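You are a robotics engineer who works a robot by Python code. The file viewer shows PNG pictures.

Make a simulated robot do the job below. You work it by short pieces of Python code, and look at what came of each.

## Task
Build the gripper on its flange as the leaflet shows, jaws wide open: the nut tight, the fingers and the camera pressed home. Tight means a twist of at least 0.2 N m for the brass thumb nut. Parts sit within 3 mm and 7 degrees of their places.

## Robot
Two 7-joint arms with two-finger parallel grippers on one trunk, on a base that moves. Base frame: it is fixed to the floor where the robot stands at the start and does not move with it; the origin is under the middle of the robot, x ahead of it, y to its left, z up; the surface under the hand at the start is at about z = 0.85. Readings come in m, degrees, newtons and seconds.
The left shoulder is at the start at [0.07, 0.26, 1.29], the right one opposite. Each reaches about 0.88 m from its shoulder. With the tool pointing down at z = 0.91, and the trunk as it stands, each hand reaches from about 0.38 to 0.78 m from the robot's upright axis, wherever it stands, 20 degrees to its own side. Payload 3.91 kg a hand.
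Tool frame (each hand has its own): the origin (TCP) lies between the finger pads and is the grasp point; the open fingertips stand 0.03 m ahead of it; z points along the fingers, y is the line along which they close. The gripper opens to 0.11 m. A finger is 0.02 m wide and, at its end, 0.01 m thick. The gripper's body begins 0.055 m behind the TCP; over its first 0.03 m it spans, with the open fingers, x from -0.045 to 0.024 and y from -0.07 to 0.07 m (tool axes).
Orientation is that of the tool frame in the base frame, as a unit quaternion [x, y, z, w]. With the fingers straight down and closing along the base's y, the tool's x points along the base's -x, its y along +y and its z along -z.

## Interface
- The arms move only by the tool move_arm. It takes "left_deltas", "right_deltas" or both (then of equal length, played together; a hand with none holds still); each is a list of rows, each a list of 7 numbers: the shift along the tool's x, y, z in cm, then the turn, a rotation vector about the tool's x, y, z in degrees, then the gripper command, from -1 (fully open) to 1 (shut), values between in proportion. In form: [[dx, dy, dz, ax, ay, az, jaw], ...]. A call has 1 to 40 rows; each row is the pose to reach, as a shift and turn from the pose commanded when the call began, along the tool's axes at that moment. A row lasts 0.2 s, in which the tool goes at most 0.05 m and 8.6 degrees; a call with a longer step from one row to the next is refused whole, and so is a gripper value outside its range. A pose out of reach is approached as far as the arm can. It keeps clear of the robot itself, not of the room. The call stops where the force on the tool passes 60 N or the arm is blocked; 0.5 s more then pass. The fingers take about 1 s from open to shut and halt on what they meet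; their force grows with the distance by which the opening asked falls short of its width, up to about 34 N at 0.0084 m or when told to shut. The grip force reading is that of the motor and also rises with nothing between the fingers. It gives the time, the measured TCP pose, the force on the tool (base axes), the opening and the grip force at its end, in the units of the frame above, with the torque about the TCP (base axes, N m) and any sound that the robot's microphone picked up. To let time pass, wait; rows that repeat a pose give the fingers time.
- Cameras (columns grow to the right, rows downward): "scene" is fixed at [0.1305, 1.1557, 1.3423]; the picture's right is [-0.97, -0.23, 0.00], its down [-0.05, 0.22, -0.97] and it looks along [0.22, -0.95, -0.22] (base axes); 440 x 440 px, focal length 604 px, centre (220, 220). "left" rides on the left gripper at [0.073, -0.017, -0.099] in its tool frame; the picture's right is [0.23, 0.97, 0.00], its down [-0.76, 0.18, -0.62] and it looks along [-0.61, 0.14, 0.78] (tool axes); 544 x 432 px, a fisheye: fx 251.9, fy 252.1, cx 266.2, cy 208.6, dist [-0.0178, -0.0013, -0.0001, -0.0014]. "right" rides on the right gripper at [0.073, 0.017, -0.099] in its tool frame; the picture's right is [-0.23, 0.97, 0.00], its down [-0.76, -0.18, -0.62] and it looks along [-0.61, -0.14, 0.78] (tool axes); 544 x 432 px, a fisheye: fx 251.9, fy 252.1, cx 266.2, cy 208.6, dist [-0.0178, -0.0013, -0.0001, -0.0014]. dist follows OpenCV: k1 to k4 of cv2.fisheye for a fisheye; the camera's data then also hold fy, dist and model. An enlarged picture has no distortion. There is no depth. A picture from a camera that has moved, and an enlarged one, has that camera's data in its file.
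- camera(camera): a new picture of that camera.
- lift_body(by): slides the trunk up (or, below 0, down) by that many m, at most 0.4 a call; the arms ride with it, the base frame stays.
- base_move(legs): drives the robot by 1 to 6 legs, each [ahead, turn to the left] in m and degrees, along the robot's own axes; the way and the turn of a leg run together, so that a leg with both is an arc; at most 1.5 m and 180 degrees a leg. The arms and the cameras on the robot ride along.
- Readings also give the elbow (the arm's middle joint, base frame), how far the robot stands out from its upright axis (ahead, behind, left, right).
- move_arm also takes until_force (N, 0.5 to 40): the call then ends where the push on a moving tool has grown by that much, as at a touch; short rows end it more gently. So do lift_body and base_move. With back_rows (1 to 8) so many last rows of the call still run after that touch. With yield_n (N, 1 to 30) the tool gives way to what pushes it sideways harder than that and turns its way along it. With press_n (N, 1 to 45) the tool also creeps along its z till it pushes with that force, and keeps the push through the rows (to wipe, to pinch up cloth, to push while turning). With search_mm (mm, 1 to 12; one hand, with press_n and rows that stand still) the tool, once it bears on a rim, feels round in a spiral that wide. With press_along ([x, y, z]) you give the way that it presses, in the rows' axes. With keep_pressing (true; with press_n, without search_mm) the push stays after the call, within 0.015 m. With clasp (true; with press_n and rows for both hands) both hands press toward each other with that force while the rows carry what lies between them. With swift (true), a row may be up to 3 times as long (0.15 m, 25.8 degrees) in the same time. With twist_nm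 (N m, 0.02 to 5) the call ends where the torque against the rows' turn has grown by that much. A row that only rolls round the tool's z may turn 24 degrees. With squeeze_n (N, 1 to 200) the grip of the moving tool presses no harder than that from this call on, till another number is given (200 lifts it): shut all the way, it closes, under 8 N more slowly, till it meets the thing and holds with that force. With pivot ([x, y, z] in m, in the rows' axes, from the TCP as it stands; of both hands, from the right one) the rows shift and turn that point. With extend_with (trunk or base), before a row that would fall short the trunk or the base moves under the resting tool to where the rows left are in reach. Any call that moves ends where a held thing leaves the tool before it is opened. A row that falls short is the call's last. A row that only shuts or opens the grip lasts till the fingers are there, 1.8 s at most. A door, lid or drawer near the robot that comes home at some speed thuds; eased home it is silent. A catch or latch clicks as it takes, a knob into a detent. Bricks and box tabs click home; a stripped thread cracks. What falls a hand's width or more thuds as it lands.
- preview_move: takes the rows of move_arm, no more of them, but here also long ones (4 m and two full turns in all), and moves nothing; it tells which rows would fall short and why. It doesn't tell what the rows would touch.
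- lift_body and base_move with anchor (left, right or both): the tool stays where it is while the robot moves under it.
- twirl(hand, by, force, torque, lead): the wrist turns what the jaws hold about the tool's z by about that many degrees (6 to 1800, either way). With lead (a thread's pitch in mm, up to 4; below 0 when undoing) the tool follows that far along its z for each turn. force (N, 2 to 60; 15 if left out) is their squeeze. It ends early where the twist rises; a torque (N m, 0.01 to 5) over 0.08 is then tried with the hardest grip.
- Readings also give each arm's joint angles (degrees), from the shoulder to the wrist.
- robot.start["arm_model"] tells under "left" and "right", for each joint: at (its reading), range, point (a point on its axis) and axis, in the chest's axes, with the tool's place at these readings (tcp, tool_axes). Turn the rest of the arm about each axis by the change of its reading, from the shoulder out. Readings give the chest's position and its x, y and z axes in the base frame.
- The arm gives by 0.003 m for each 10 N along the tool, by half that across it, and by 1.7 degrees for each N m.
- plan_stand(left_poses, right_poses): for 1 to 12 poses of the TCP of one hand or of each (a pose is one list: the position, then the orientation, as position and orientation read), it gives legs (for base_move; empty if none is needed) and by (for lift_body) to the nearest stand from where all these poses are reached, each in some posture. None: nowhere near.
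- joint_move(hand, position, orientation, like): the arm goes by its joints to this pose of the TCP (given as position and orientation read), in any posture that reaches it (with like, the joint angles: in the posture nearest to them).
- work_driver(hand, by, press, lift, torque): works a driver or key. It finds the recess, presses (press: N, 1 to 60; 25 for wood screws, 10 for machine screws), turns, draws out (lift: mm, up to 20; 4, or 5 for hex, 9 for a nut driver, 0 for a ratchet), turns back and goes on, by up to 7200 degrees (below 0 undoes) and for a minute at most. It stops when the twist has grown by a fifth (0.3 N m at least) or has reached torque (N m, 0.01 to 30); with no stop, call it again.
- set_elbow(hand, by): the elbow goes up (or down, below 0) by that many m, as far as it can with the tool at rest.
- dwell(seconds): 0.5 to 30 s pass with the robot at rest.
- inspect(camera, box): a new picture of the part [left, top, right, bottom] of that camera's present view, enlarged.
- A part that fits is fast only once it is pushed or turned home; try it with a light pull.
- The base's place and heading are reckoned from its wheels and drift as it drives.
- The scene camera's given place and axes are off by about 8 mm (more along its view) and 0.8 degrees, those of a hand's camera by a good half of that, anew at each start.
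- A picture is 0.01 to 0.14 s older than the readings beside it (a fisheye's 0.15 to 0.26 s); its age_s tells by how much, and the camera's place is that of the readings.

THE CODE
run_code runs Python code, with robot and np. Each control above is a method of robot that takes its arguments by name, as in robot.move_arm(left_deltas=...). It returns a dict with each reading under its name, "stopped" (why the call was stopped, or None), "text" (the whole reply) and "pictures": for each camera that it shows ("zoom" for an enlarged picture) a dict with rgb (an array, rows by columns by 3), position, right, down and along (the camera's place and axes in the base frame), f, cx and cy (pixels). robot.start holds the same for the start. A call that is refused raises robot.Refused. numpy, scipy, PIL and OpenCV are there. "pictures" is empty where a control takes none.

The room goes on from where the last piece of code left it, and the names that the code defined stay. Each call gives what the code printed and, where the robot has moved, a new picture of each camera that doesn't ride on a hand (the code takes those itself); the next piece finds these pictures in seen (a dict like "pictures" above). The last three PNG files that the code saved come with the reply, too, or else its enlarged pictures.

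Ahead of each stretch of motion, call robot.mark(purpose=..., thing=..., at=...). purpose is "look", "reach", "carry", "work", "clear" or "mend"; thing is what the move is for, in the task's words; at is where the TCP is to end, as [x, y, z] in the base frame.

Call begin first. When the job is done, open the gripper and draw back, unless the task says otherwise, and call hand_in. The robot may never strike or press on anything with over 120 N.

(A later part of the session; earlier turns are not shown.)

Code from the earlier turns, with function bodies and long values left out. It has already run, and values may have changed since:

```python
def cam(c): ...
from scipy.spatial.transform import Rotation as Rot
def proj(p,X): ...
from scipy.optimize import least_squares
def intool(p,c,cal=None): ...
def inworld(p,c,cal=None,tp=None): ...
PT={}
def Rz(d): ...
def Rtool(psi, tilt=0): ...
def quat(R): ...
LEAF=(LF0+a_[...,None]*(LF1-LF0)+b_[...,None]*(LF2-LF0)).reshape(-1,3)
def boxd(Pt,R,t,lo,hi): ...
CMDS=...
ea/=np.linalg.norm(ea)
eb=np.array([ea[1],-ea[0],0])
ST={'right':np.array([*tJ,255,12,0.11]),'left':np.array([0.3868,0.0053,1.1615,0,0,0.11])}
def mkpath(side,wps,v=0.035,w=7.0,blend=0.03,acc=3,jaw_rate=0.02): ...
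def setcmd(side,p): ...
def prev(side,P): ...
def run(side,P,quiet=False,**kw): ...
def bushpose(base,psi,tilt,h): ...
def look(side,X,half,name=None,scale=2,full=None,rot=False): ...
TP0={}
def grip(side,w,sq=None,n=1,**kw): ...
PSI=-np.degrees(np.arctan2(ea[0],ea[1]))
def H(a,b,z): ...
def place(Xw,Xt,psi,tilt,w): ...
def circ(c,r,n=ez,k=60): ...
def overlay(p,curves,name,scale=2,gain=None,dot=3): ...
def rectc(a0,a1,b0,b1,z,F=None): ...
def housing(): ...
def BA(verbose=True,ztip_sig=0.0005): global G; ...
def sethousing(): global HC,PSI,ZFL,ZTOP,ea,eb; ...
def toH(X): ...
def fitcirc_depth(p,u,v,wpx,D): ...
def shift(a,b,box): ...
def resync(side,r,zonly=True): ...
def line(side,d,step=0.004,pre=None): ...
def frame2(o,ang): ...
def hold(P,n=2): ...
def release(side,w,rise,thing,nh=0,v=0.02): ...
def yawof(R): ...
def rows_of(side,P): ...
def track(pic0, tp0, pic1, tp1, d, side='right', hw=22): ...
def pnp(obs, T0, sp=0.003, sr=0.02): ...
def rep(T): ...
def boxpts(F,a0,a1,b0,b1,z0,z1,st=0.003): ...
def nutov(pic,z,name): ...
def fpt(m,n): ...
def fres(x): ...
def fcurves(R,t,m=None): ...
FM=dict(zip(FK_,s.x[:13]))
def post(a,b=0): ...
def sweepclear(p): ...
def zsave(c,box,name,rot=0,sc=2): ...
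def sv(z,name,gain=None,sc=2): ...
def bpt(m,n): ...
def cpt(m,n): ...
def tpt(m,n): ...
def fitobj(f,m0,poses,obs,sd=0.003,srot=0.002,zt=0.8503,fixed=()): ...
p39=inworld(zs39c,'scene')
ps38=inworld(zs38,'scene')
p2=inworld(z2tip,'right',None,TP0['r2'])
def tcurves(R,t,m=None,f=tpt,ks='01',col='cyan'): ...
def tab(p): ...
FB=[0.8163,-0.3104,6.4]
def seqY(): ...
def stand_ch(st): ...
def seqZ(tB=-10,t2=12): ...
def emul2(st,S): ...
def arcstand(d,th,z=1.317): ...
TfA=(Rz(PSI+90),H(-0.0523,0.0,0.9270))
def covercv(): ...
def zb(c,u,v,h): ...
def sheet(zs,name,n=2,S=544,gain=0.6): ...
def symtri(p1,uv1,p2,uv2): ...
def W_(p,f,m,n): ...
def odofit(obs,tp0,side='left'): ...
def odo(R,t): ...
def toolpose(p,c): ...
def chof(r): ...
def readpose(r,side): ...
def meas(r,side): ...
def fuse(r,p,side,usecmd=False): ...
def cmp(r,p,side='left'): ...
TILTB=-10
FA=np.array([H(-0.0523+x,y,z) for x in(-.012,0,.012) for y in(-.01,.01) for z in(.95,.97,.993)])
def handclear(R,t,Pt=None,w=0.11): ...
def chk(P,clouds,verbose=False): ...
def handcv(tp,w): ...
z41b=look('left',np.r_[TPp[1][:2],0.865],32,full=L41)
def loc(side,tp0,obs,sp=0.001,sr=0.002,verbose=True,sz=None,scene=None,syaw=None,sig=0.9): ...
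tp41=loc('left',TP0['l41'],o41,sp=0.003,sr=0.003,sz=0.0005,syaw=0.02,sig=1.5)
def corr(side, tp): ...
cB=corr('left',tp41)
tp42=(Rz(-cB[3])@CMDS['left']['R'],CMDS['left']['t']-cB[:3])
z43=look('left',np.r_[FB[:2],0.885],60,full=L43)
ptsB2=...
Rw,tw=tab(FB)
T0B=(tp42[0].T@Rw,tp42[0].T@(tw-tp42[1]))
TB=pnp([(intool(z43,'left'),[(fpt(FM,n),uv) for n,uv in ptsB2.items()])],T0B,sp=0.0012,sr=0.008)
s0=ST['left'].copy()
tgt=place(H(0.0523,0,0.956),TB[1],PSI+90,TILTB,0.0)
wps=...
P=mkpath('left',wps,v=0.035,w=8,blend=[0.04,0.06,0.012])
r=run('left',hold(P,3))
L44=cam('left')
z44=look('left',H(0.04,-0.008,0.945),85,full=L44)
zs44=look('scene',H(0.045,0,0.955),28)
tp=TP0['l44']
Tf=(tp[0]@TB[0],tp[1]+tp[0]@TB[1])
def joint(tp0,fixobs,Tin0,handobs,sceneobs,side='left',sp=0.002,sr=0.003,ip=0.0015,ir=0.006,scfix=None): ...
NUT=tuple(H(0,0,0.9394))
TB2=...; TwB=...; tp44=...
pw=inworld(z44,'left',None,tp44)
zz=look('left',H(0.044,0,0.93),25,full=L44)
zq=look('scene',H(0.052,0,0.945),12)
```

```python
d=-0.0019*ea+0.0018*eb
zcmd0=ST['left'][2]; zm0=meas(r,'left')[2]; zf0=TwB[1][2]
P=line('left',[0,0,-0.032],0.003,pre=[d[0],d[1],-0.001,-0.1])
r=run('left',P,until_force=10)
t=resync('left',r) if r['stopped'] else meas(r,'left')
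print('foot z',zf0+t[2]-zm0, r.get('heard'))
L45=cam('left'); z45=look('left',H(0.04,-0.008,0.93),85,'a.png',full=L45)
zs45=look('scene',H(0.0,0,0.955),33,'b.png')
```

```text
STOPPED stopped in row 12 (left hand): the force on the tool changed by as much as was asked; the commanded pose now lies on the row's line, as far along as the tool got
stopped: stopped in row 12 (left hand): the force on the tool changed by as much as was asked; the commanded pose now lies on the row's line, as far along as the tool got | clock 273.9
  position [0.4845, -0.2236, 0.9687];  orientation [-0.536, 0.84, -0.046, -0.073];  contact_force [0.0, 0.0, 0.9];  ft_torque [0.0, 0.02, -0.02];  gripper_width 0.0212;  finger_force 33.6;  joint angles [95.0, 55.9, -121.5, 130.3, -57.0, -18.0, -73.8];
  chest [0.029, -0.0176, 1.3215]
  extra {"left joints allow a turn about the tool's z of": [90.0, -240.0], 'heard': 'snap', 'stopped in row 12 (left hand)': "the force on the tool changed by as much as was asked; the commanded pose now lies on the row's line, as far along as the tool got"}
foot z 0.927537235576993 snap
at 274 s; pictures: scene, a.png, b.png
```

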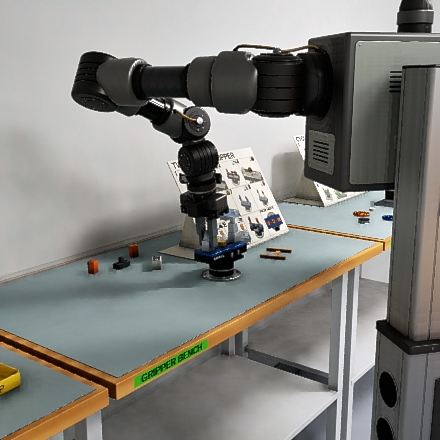

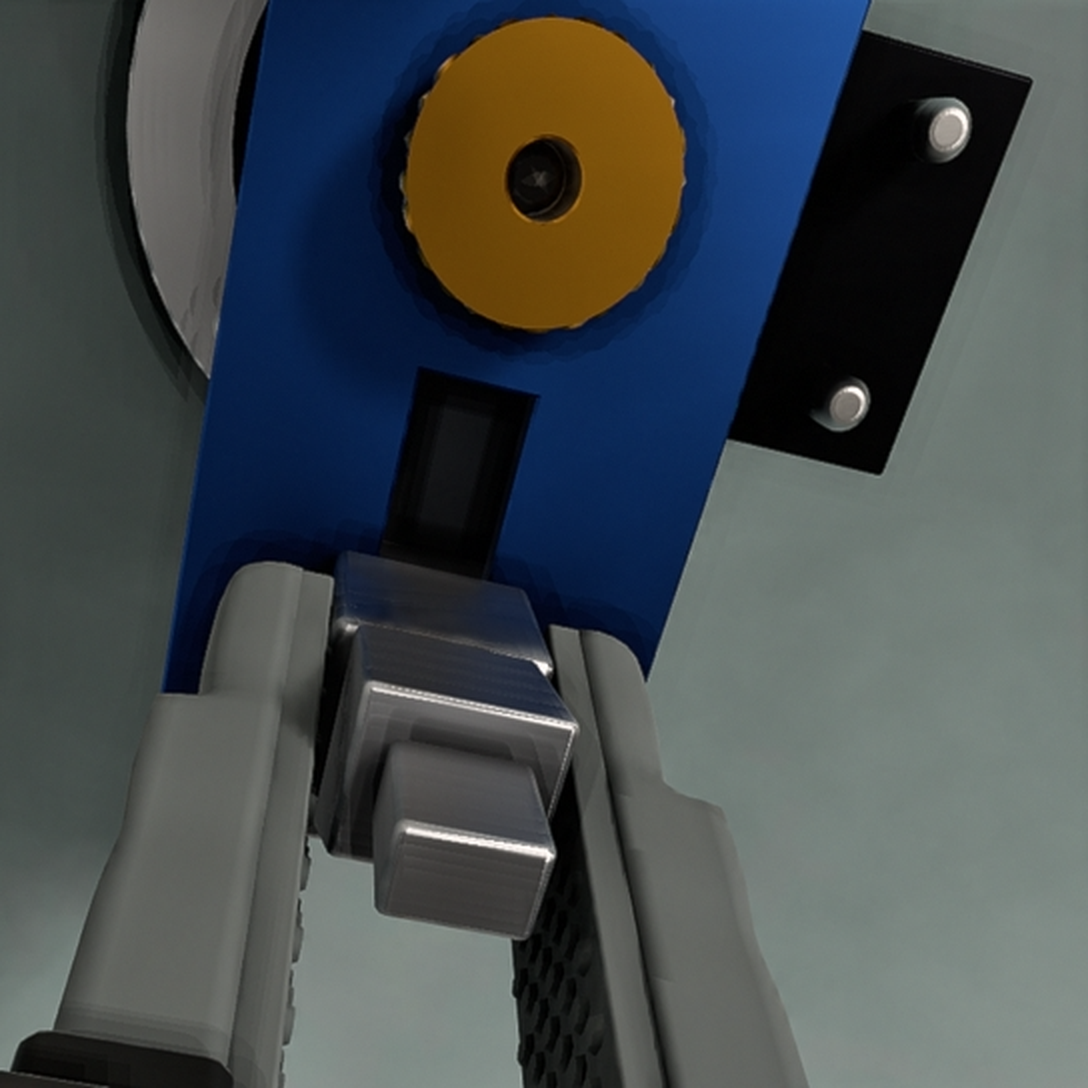

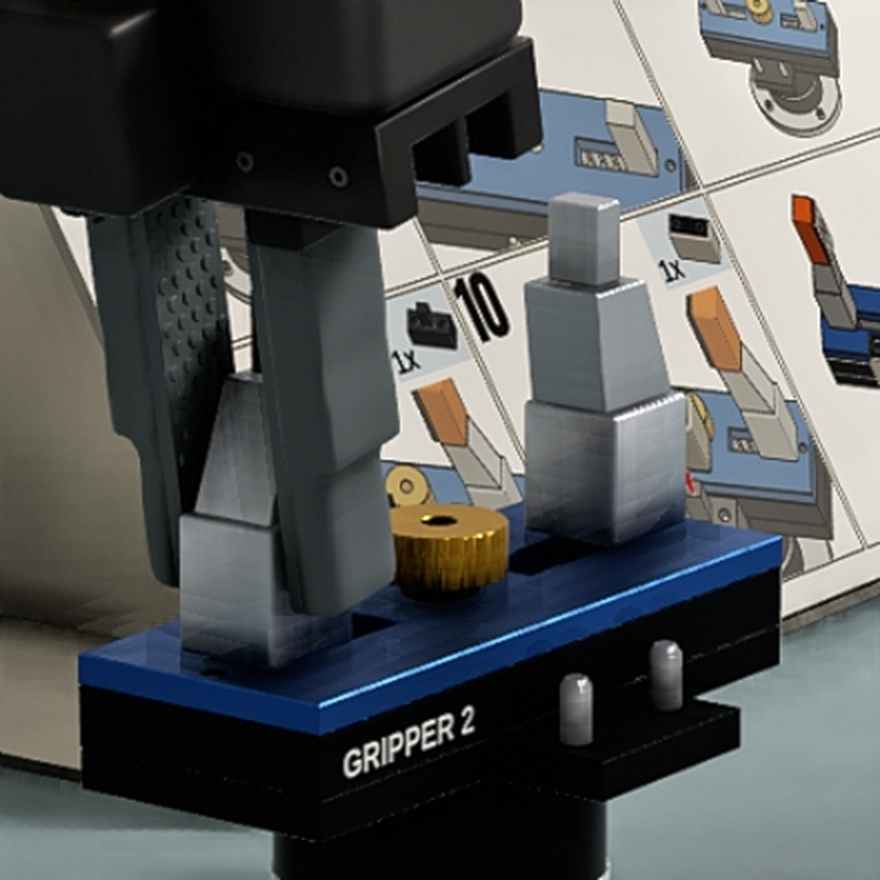

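```python
TP0['l45']=fuse(r,L45,'left'); cmp(r,L45)
tp45=loc('left',TP0['l45'],[(z45,{'cpR':(948,128),'cpL':(849,404),NUT:(545,176)})],sp=0.003,sr=0.003,sz=0.001)
print('finger B at',toH(tp45[1]+tp45[0]@TB2[1])*1000, 'cmd-true',corr('left',tp45))
z45b=look('left',H(-0.048,0,0.965),70,full=L45)
overlay(inworld(z45b,'left',None,tp45),fcurves(*TfA)+covercv(),'a.png',gain=0.6)
p41b=inworld(z41b,'left',None,tp41)
TM2,TP2=fitobj(tpt,dict(L=.0156,W=.0212,W2=.0212,xa=-.0078,xb=.0078,h=.031),[[0.738,-0.374,-42],[0.785,-0.214,-5]],
 [(p2,0,{'0--':(210,493),'0-+':(470,291),'0++':(590,400),'1--':(304,830),'1-+':(598,637),'1++':(723,740),'1+-':(431,913)}),
  (p39,0,{'0++':(290,371),'0-+':(328,391),'0--':(427,375),'1++':(285,214),'1-+':(324,227),'1--':(422,212),'1+-':(386,198)}),
  (ps38,1,{'0++':(136,654),'0-+':(201,659),'0--':(249,635),'1++':(130,512),'1--':(244,492),'1+-':(180,487)}),
  (p41b,1,{'1++':(428,406),'1+-':(783,550),'1--':(729,780),'1-+':(387,644),'0+-':(935,482),'0--':(890,674)})],sd=0.0005)
overlay(p41b,tcurves(*tab(TP2[1]),TM2),'b.png',gain=0.6)
```

```text
read dt mm [ 0.02  0.03 -0.04] dR deg [0.12 0.01 0.17]
pic dt mm [-0.43 -0.33 -1.2 ] dR deg [ 0.16 -0.01  0.09]
fk dt mm [-0.2   0.21 -0.43] dR deg [ 0.17 -0.08  0.04]
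loc corr [-0.93  1.66 -0.21 -0.8  -0.05  0.84] res [ 0.3 -0.3 -0.5 -0.3  0.1  0.6]
finger B at [ 51.7714   0.0619 927.8156] cmd-true [ 0.0011 -0.0017  0.0007 -0.1508  0.      0.    ]
res [-0.3  0.3 -0.1 -0.4 -1.2 -0.2 -2.   0.2  0.9  0.3  1.5  0.1  0.9  0.2  0.4  0.2 -0.9 -0.6  0.3 -1.9 -0.  -0.4 -1.2  2.5  1.   1.1  0.2 -1.   1.  -0.   0.   0.7 -0.2
 -2.4  0.4  1.3  0.1  0.2 -0.4 -0.3  1.   0.2 -1.6  0.8 -0.5 -0.9  0.9  0.   1.  -1.  -1.   0.4]
{'L': 15.05, 'W': 21.28, 'W2': 21.34, 'xa': -8.07, 'xb': 7.44, 'h': 31.17} [array([  0.7387,  -0.3748, -42.1806]), array([ 0.7853, -0.2153, -3.6665])] [[-2.7  0.3 -0. ]
 [-0.1 -0.1  0.1]
 [-0.5 -0.  -0.6]
 [ 0.2 -2.7 -1.2]]
at 274 s; pictures: a.png, b.png
```

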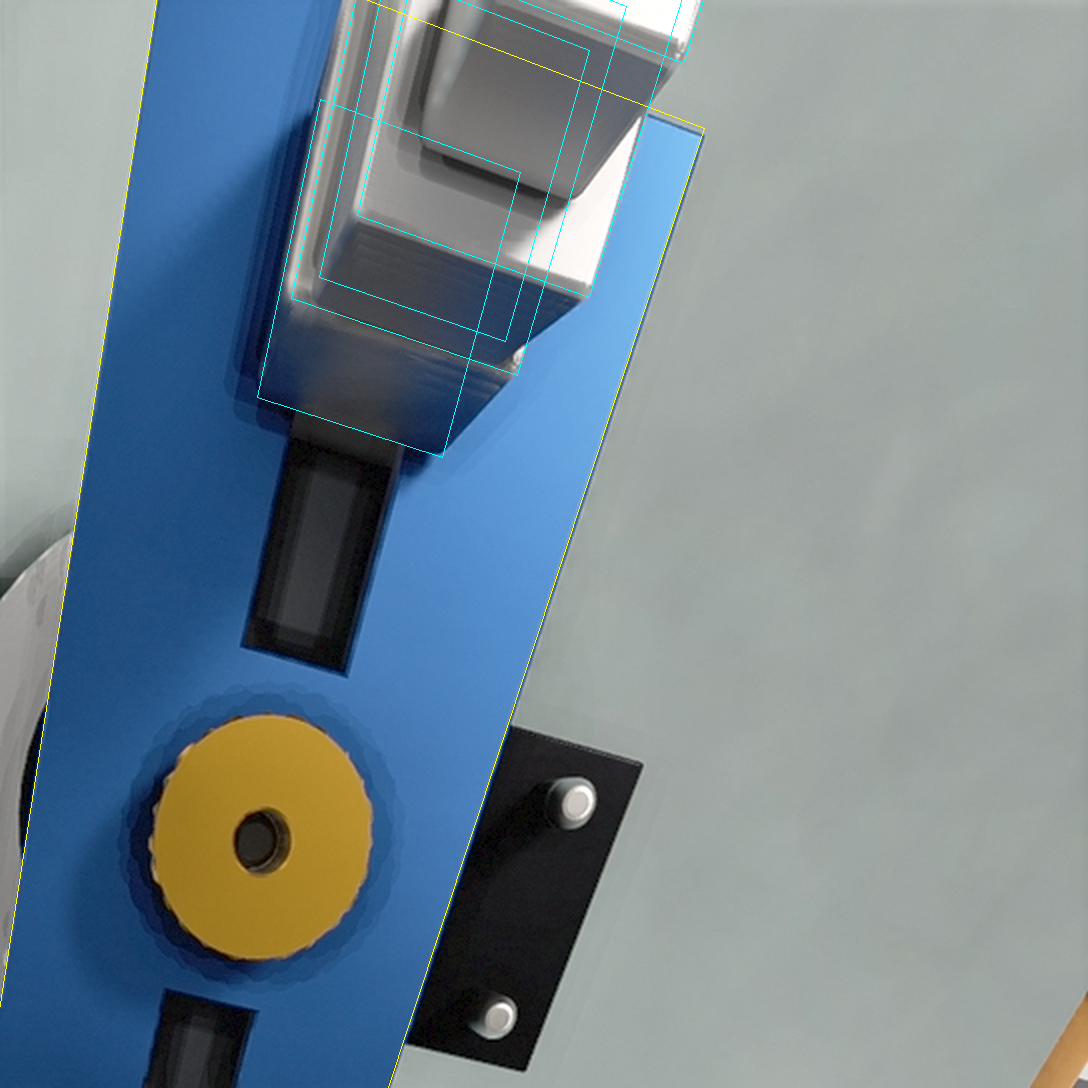

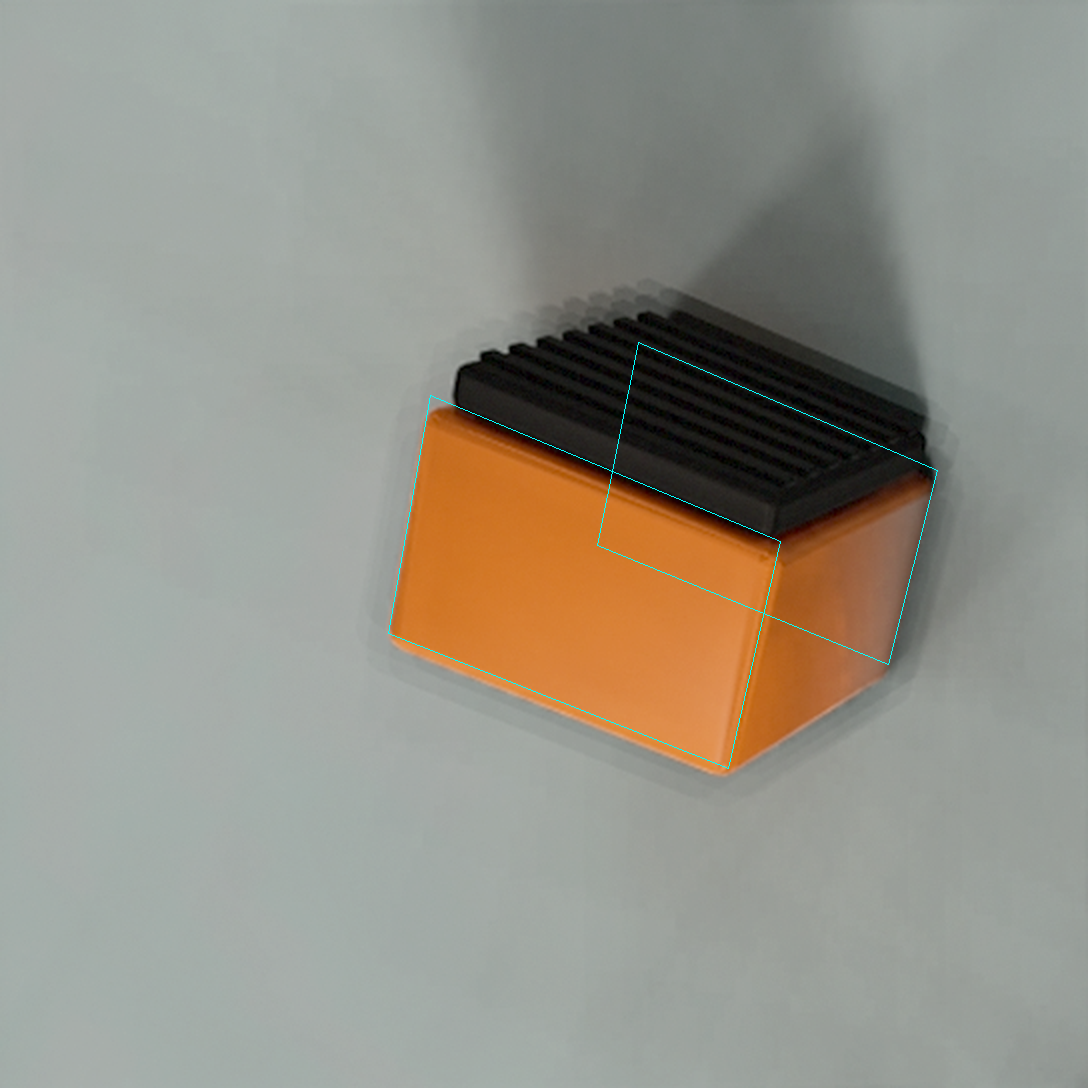

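```python
TM=dict(L=.0154,W=.0214,W2=.0214,xa=-.0077,xb=.0077,h=.0312); T1=[0.7850,-0.2153,-3.7]; T2=[0.7387,-0.3745,-42.2]
TfB=(Rz(PSI+270),H(0.0521,0,0.9272))
def fcloud(T,tip=False):
    L=[fpt(FM,k+s) for k in '134' for s in('++','+-','-+','--')]
    if tip: L+=[[x,y,z] for x in(-.001,.018) for y in(-.011,0,.011) for z in(.05,.065,.081)]
    return np.array(L)@T[0].T+T[1]
def dirv(a): return np.array([np.cos(np.radians(a)),np.sin(np.radians(a)),0])
g1=np.r_[np.r_[T1[:2],0.8885]+0.0016*dirv(T1[2]),T1[2]+90,0,0.034]
pre1=g1+[0,0,0.05,0,0,0.012]+cB*[1,1,1,0,0,0]
s0=ST['left'].copy(); s0[5]=0.046
wps=[np.r_[s0[:3]+[0.002,0.003,0.075],s0[3],-4,0.046],np.r_[pre1[:2]-[0.02,0],0.985,84,0,0.046],pre1]
old=ST['left'].copy(); ST['left']=s0.copy(); P=mkpath('left',wps,v=0.035,blend=[0.02,0.04]); ST['left']=old
P=np.vstack([s0,P]); print(len(P),prev('left',P))
def fingerclear(p_,Pt):
    R=Rtool(p_[3],p_[4]); w=p_[5]
    return min(boxd(Pt,R,p_[:3],[-0.011,w/2,-0.055],[0.011,w/2+0.016,0.03]),boxd(Pt,R,p_[:3],[-0.011,-w/2-0.016,-0.055],[0.011,-w/2,0.03]))
D=np.array([P[i]+(P[i+1]-P[i])*k/4 for i in range(len(P)-1) for k in range(4)])
print(np.round([fingerclear(p_,fcloud(TfB)) for p_ in D[:30]],3)); print(np.round(P,3)); print(chk(P,[LEAF,fcloud(TfA)]))
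```

```text
15 every row is in reach
[0.011 0.011 0.011 0.011 0.011 0.011 0.013 0.013 0.012 0.013 0.014 0.014 0.019 0.015 0.015 0.015 0.017 0.017 0.019 0.024 0.031 0.038 0.046 0.052 0.06  0.067 0.075 0.083
 0.091 0.098]
[[  0.487  -0.219   0.969  65.573 -10.      0.046]
 [  0.487  -0.219   0.98   65.573  -9.093   0.046]
 [  0.488  -0.218   1.003  65.573  -7.279   0.046]
 [  0.492  -0.217   1.036  65.786  -4.516   0.046]
 [  0.525  -0.216   1.036  67.899  -3.495   0.046]
 [  0.558  -0.216   1.029  70.085  -3.021   0.046]
 [  0.591  -0.216   1.022  72.272  -2.546   0.046]
 [  0.625  -0.216   1.015  74.458  -2.071   0.046]
 [  0.658  -0.216   1.008  76.644  -1.597   0.046]
 [  0.691  -0.216   1.001  78.831  -1.122   0.046]
 [  0.725  -0.216   0.995  81.017  -0.647   0.046]
 [  0.757  -0.216   0.984  83.22   -0.207   0.046]
 [  0.778  -0.216   0.965  84.965  -0.003   0.046]
 [  0.786  -0.216   0.947  85.858   0.      0.046]
 [  0.79   -0.216   0.938  86.3     0.      0.046]]
[0.091 0.068]
at 274 s; pictures: scene
```

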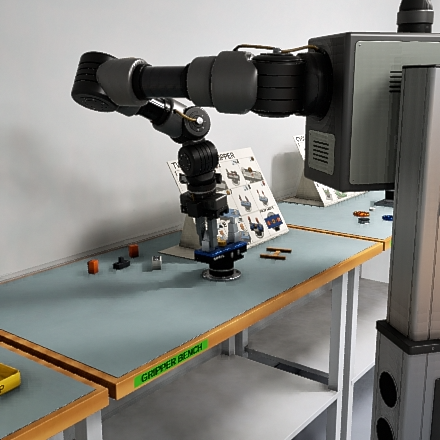

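```python
s0=ST['left'].copy(); s0[5]=0.046
wps=[np.r_[s0[:3]+[0.004,0.003,0.088],s0[3],-3,0.046],np.r_[pre1[:2]-[0.02,0],0.985,84,0,0.046],pre1]
old=ST['left'].copy(); ST['left']=s0.copy(); P=mkpath('left',wps,v=0.032,blend=[0.028,0.04]); ST['left']=old
pv=prev('left',P); D=np.array([P[i]+(P[i+1]-P[i])*k/4 for i in range(len(P)-1) for k in range(4)]); fc=min(fingerclear(p_,fcloud(TfB)) for p_ in D); print(pv,fc)
if pv.startswith('every') and fc>0.009:
    robot.mark(purpose='clear',thing='finger',at=[float(x) for x in s0[:3]])
    r=grip('left',0.046)
    robot.mark(purpose='reach',thing='finger tip',at=[float(x) for x in g1[:3]])
    r=run('left',hold(P,3))
    L46=cam('left'); cmp(r,L46); TP0['l46']=fuse(r,L46,'left')
    z46=look('left',np.r_[T1[:2],0.868],45,full=L46); zs46=look('scene',np.r_[T1[:2],0.89],28)
    tp=(TP0['l46'][0],TP0['l46'][1]+[-0.0031,0.0018,-0.0005])
    overlay(inworld(z46,'left',None,tp),tcurves(*tab(T1),TM),'a.png',gain=0.7); overlay(inworld(zs46,'scene'),tcurves(*tab(T1),TM)+handcv(tp,0.048),'b.png',gain=0.7)
    zs46b=look('scene',H(0,0,0.955),33); overlay(inworld(zs46b,'scene'),fcurves(*TfA)+fcurves(*TfB),'c.png')
```

```text
every row is in reach 0.010520119135254328
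stopped: None | clock 274.7
  position [0.4837, -0.2235, 0.9669];  orientation [-0.536, 0.84, -0.046, -0.072];  contact_force [-0.5, -0.8, 0.5];  ft_torque [-0.01, 0.03, 0.0];  gripper_width 0.0463;  finger_force 0.0;  joint angles [94.8, 55.9, -121.5, 130.2, -56.8, -18.2, -73.9];
  chest [0.0294, -0.0178, 1.3217]
  extra {'left_mean force': [0.33, 0.18, 1.44], 'right_mean force': [0.25, -0.02, -0.09], "left joints allow a turn about the tool's z of": [90.0, -240.0]}
stopped: None | clock 278.4
  position [0.7874, -0.2239, 0.9367];  orientation [-0.681, 0.732, 0.0, -0.002];  contact_force [0.1, -0.2, 0.2];  ft_torque [0.0, 0.02, -0.01];  gripper_width 0.0463;  finger_force 0.0;  joint angles [90.4, 54.7, -123.5, 63.4, -59.7, 14.5, -108.1];
  chest [0.0292, -0.0176, 1.3229]
  extra {'left_mean force': [0.28, -0.43, -0.27], 'right_mean force': [0.03, -0.34, -0.07], "left joints allow a turn about the tool's z of": [70.0, -290.0]}
read dt mm [-0.03  0.19 -1.79] dR deg [-0.16  0.17  0.23]
pic dt mm [-1.82 -1.   -2.26] dR deg [-0.09  0.22  0.07]
fk dt mm [ 0.14  0.14 -1.46] dR deg [-0.13  0.09  0.18]
at 278 s; pictures: scene, a.png, b.png, c.png
```

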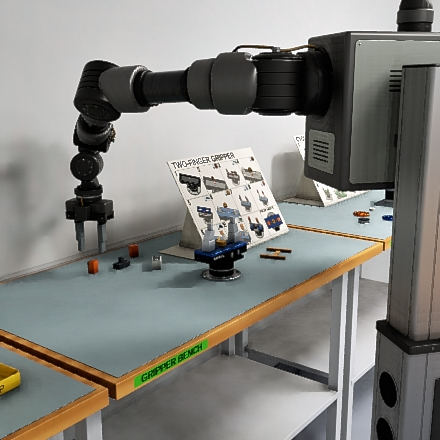

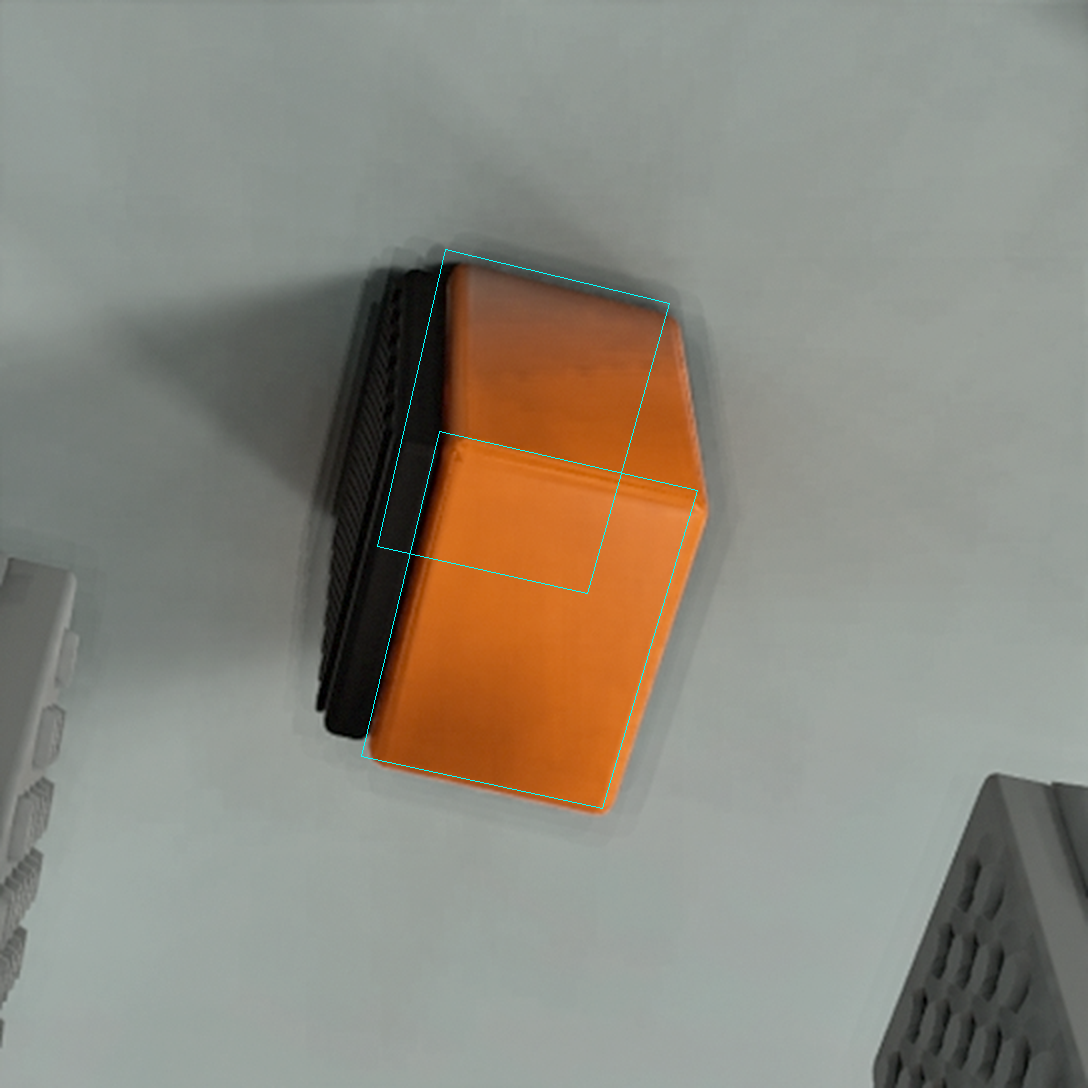

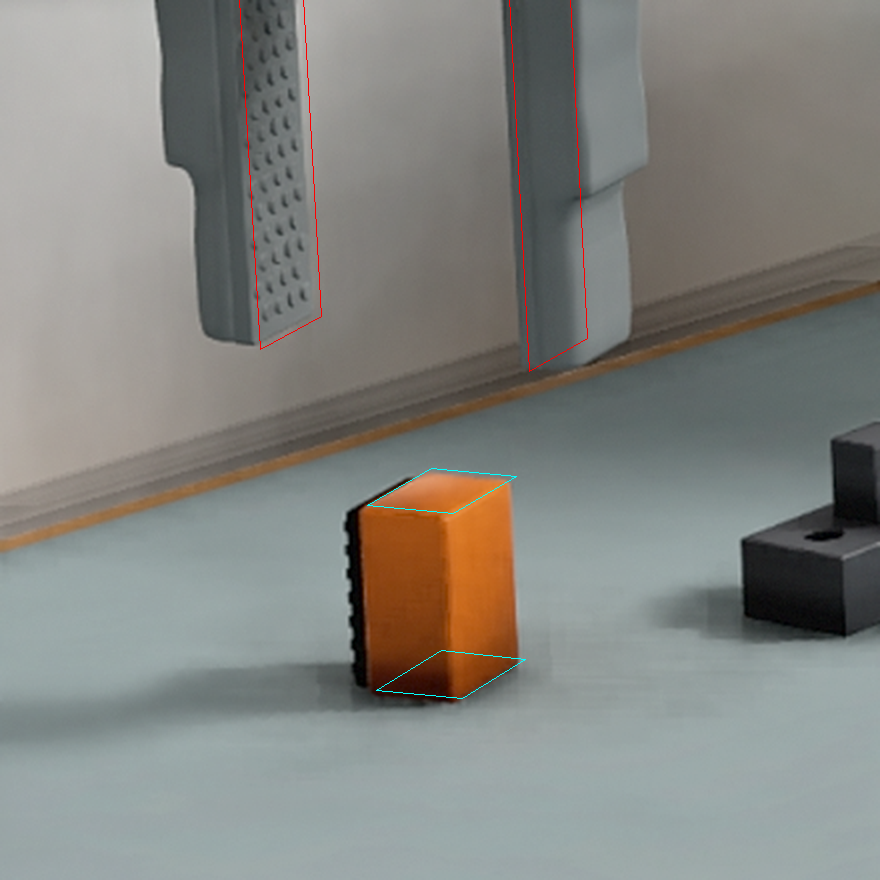

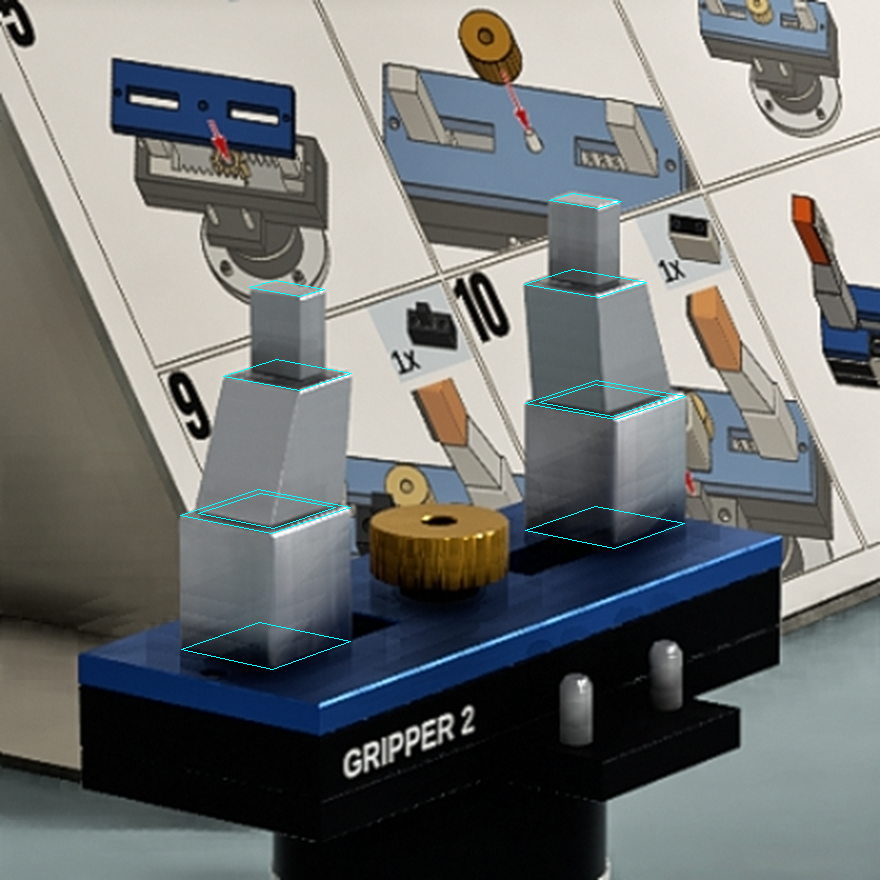

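```python
ptsT={'0+-':(452,260),'0--':(681,315),'1+-':(446,441),'1--':(709,504),'1++':(365,764),'1-+':(611,818)}
tp46=loc('left',tp,[(z46,{W_(T1,tpt,TM,n):uv for n,uv in ptsT.items()})],sp=0.003,sr=0.002,sz=0.0006,syaw=0.02,sig=1.5)
c1=corr('left',tp46); print(c1)
g=g1+c1; g[2]=g1[2]+0.0012
mid=g.copy(); mid[2]+=0.03; mid[5]=0.04
P=mkpath('left',[mid,g],v=0.016,blend=0.012,acc=2)
r=run('left',hold(P,2))
L47=cam('left'); cmp(r,L47); TP0['l47']=fuse(r,L47,'left')
z47=look('left',np.r_[T1[:2],0.868],55,full=L47); zs47=look('scene',np.r_[T1[:2],0.875],20)
tp47=(Rz(-c1[3])@CMDS['left']['R'],CMDS['left']['t']-c1[:3])
overlay(inworld(z47,'left',None,tp47),tcurves(*tab(T1),TM),'a.png',gain=0.7); sv(zs47,'b.png',0.7)
```

```text
loc corr [ 0.52 -0.43 -0.27 -0.1  -0.48  7.6 ] res [ 0.6 -0.4 -1.1 -0.2  1.   0.1 -0.7 -0.4  1.1  0.6 -0.9  0.2]
[ 0.0029 -0.0013  0.0025 -0.5957  0.      0.    ]
stopped: None | clock 280.2
  position [0.787, -0.2256, 0.8879];  orientation [-0.676, 0.737, 0.001, -0.001];  contact_force [-0.3, 1.0, 0.5];  ft_torque [-0.01, -0.01, 0.03];  gripper_width 0.0345;  finger_force 0.0;  joint angles [83.2, 51.7, -123.3, 57.8, -54.1, 15.7, -108.9];
  chest [0.0293, -0.0176, 1.3229]
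  extra {'left_mean force': [0.16, 0.3, 0.39], 'right_mean force': [-0.21, 0.05, -0.07], "left joints allow a turn about the tool's z of": [70.0, -310.0]}
read dt mm [ 0.16 -1.22 -1.8 ] dR deg [0.01 0.16 0.01]
pic dt mm [-0.77 -1.25 -2.06] dR deg [ 0.09  0.12 -0.02]
fk dt mm [ 0.11  0.32 -1.54] dR deg [0.07 0.09 0.07]
at 280 s; pictures: scene, a.png, b.png
```

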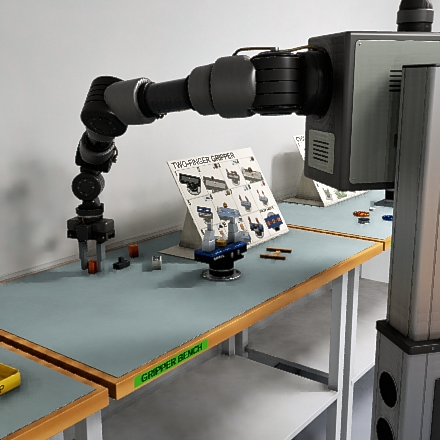

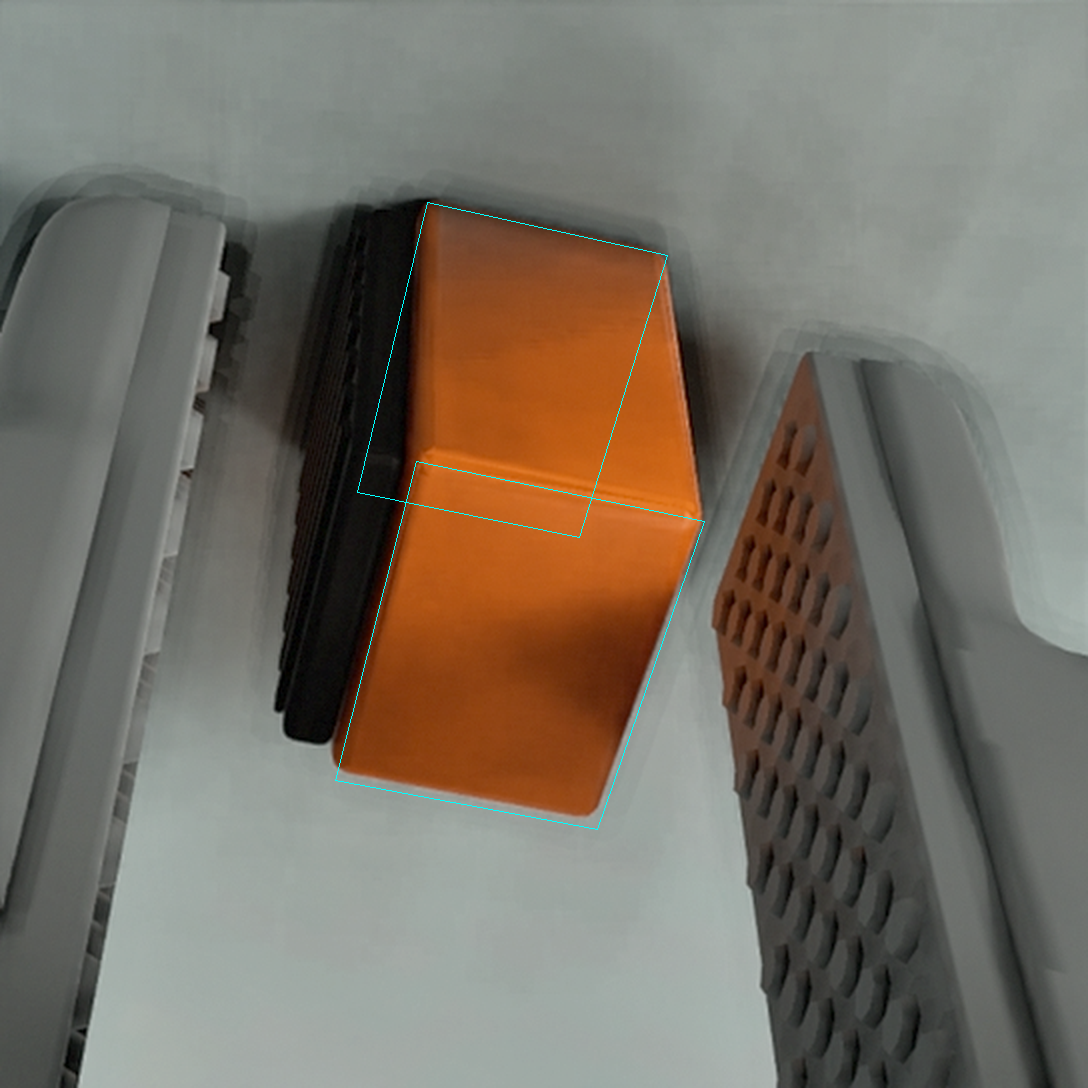

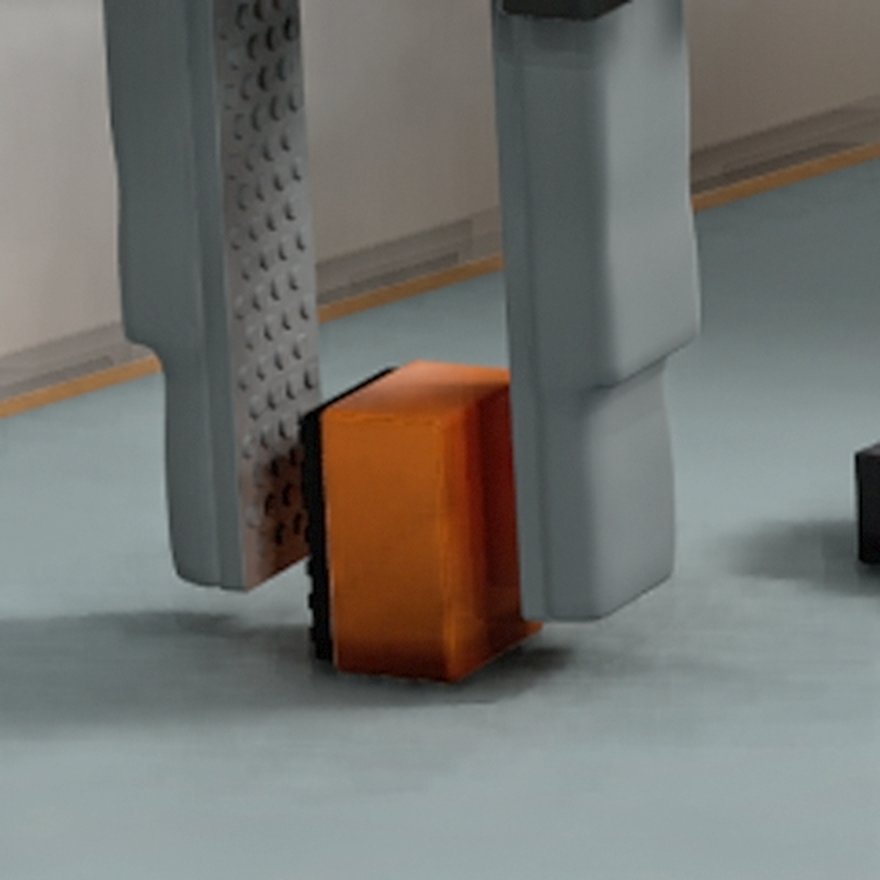

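```python
r=grip('left',0.0)
L48=cam('left'); TP0['l48']=fuse(r,L48,'left')
z48=look('left',np.r_[T1[:2],0.868],45,full=L48); sv(z48,'a.png',0.7); zs48=look('scene',np.r_[T1[:2],0.875],20); sv(zs48,'b.png',0.7)
```

```text
stopped: None | clock 280.9
  position [0.7871, -0.2258, 0.8877];  orientation [-0.676, 0.737, 0.002, 0.0];  contact_force [0.2, 0.3, 0.4];  ft_torque [-0.01, 0.0, 0.0];  gripper_width 0.0179;  finger_force 34.3;  joint angles [83.1, 51.6, -123.3, 57.7, -54.0, 15.8, -108.9];
  chest [0.0293, -0.0177, 1.323]
  extra {'left_mean force': [-0.01, -0.04, 0.24], 'right_mean force': [0.0, -0.14, -0.09], "left joints allow a turn about the tool's z of": [70.0, -310.0]}
at 281 s; pictures: scene, a.png, b.png
```

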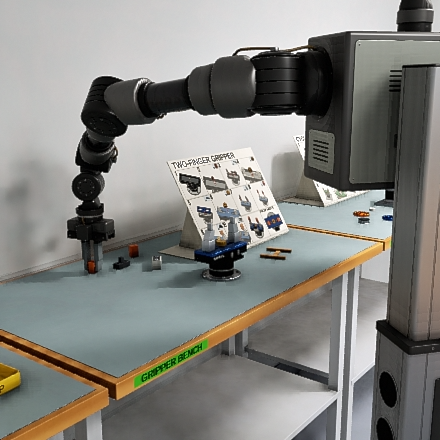

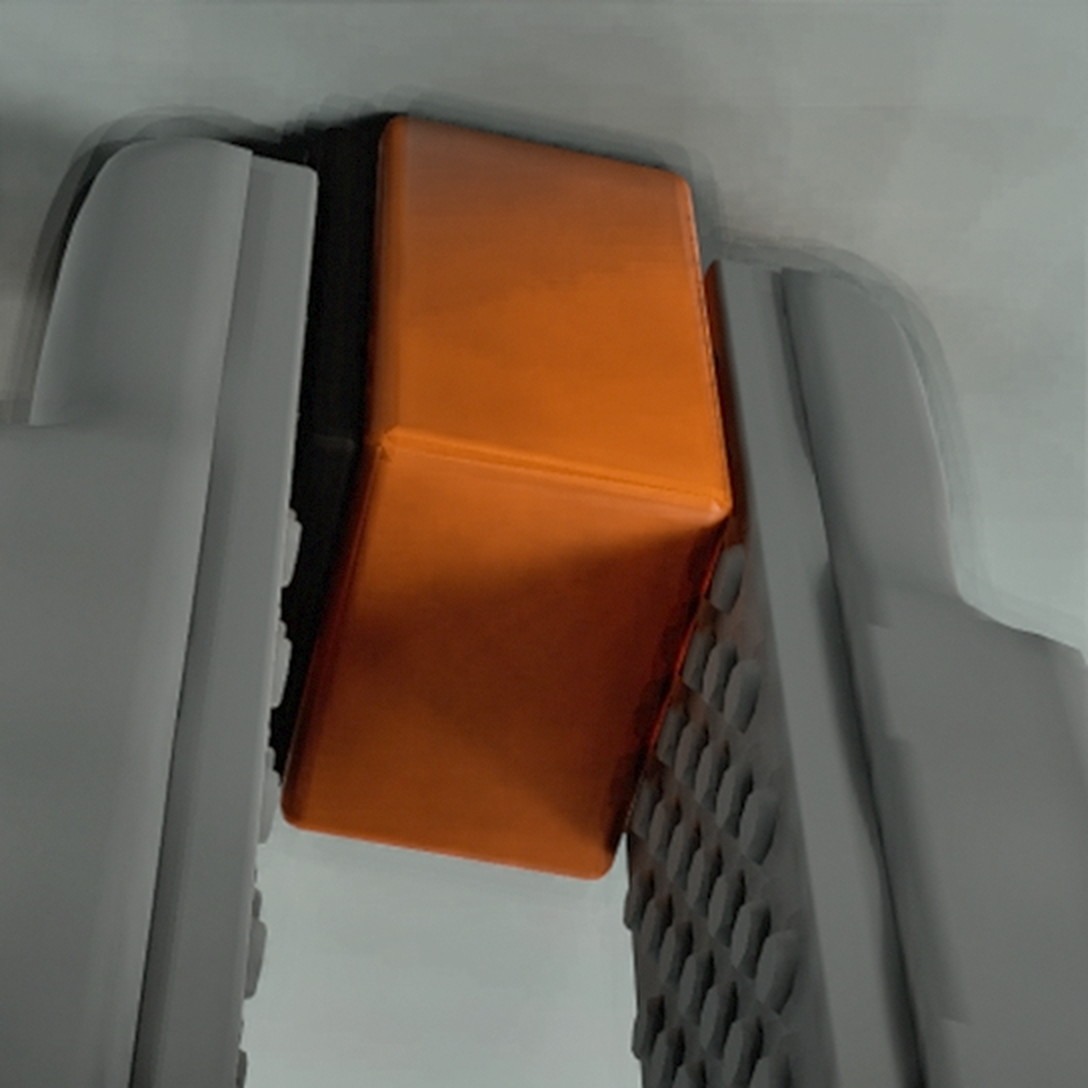

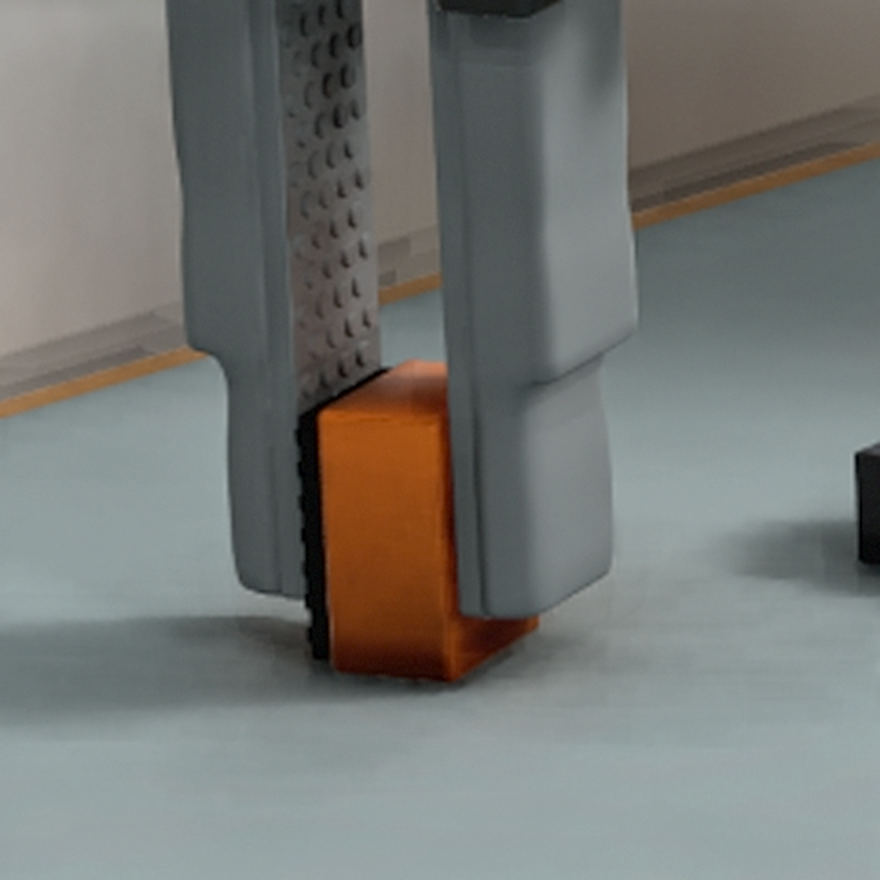

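```python
ptsT1={'0+-':(387,111),'0--':(690,177),'1+-':(372,437),'1--':(734,508),'1++':(277,823),'1-+':(610,885)}
Rw,tw=tab(T1); T0=(tp47[0].T@Rw,tp47[0].T@(tw-tp47[1])); T0=(T0[0],T0[1]*[1,1,0]+[0,0,0.0376]); print(T0[1])
TT1=pnp([(intool(z48,'left'),[(tpt(TM,n),uv) for n,uv in ptsT1.items()])],T0,sp=0.0007,sr=0.006)
print(np.round(TT1[1]*1000,2), np.round(np.degrees(Rot.from_matrix(TT1[0]@T0[0].T).as_rotvec()),2))
cH=np.array([0.0011,-0.0017,0.001,-0.15,0,0])
tgt=place(H(-0.04555,0,0.9995),TT1[1],PSI+180,0,0.0)+cH; print(tgt)
s0=ST['left'].copy()
wps=[np.r_[s0[:3]+[-0.012,0,0.07],90,0,0],np.r_[0.58,-0.245,1.045,132,0,0],np.r_[tgt[:2],1.058,tgt[3:]],tgt]
P=mkpath('left',wps,v=0.035,w=8,blend=[0.04,0.06,0.012]); pv=prev('left',P); c=chk(P,[LEAF,fcloud(TfB)]); print(len(P),pv,c)
for p_ in P:
    ft=p_[:3]+Rtool(p_[3],p_[4])@TT1[1]; print(np.round(toH(ft)*1000),round(p_[3]),end='; ')
if pv.startswith('every') and c[0]>0.04 and c[1]>0.02:
    robot.mark(purpose='carry',thing='finger tip',at=[float(x) for x in tgt[:3]-[0,0,0.023]])
    r=run('left',hold(P,3))
    L49=cam('left'); cmp(r,L49); TP0['l49']=fuse(r,L49,'left')
    z49=look('left',H(-0.0455,0,0.985),55,full=L49); z49w=look('left',H(-0.02,0,0.94),85,full=L49); zs49=look('scene',H(-0.0455,0,0.995),18)
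    tp=(TP0['l49'][0],TP0['l49'][1]+[-0.0009,0.0017,-0.0002]); Tf=(tp[0]@TT1[0],tp[1]+tp[0]@TT1[1])
    overlay(inworld(z49,'left',None,tp),tcurves(*Tf,TM)+[(c_,'yellow') for c_,_ in fcurves(*TfA)],'a.png',gain=0.7)
    overlay(inworld(z49w,'left',None,tp),covercv()+[(np.array(NUT)[None],'red')],'c.png',gain=0.7)
    overlay(inworld(zs49,'scene'),tcurves(*Tf,TM)+[(c_,'yellow') for c_,_ in fcurves(*TfA)],'b.png',gain=0.8)
```

```text
[-0.      0.0016  0.0376]
pnp res [ 2.   0.2 -1.  -1.3  1.8 -0.9 -1.  -1.2  1.4  2.8 -3.3  0.5] sd [0.15 0.08 0.25 2.39 2.68 2.8 ]
[-0.34  1.24 37.32] [ 0.07  0.27 -0.49]
[  0.4467  -0.31     1.0378 155.523    0.       0.    ]
15 every row is in reach [0.08  0.047]
[180. 273. 864.] 86; [178. 269. 887.] 88; [171. 257. 918.] 92; [156. 233. 938.] 98; [138. 206. 952.] 104; [121. 179. 966.] 111; [104. 152. 979.] 118; [ 86. 125. 992.] 125; [  65.   99. 1003.] 131; [  41.   75. 1010.] 137; [  14.   52. 1014.] 143; [ -13.   30. 1017.] 149; [ -36.   11. 1019.] 153; [ -47.    2. 1010.] 156; [ -47.    2. 1000.] 156; stopped: None | clock 284.6
  position [0.4422, -0.3157, 1.0367];  orientation [0.976, -0.219, 0.0, -0.001];  contact_force [0.0, -1.0, 0.1];  ft_torque [-0.01, 0.01, 0.0];  gripper_width 0.0179;  finger_force 34.4;  joint angles [103.5, 34.1, -115.4, 120.2, -69.2, 0.9, 32.1];
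  chest [0.0288, -0.0177, 1.3231]
  extra {'left_mean force': [0.31, 0.02, -0.22], 'right_mean force': [0.2, -0.04, -0.19], "left joints allow a turn about the tool's z of": [200.0, -140.0]}
read dt mm [-0.74 -1.93 -1.12] dR deg [ 0.11 -0.02 -0.16]
pic dt mm [-1.24 -2.02 -0.76] dR deg [ 0.    0.04 -0.  ]
fk dt mm [-0.79 -0.83 -0.16] dR deg [-0.04 -0.06 -0.06]
at 285 s; pictures: scene, a.png, c.png, b.png
```

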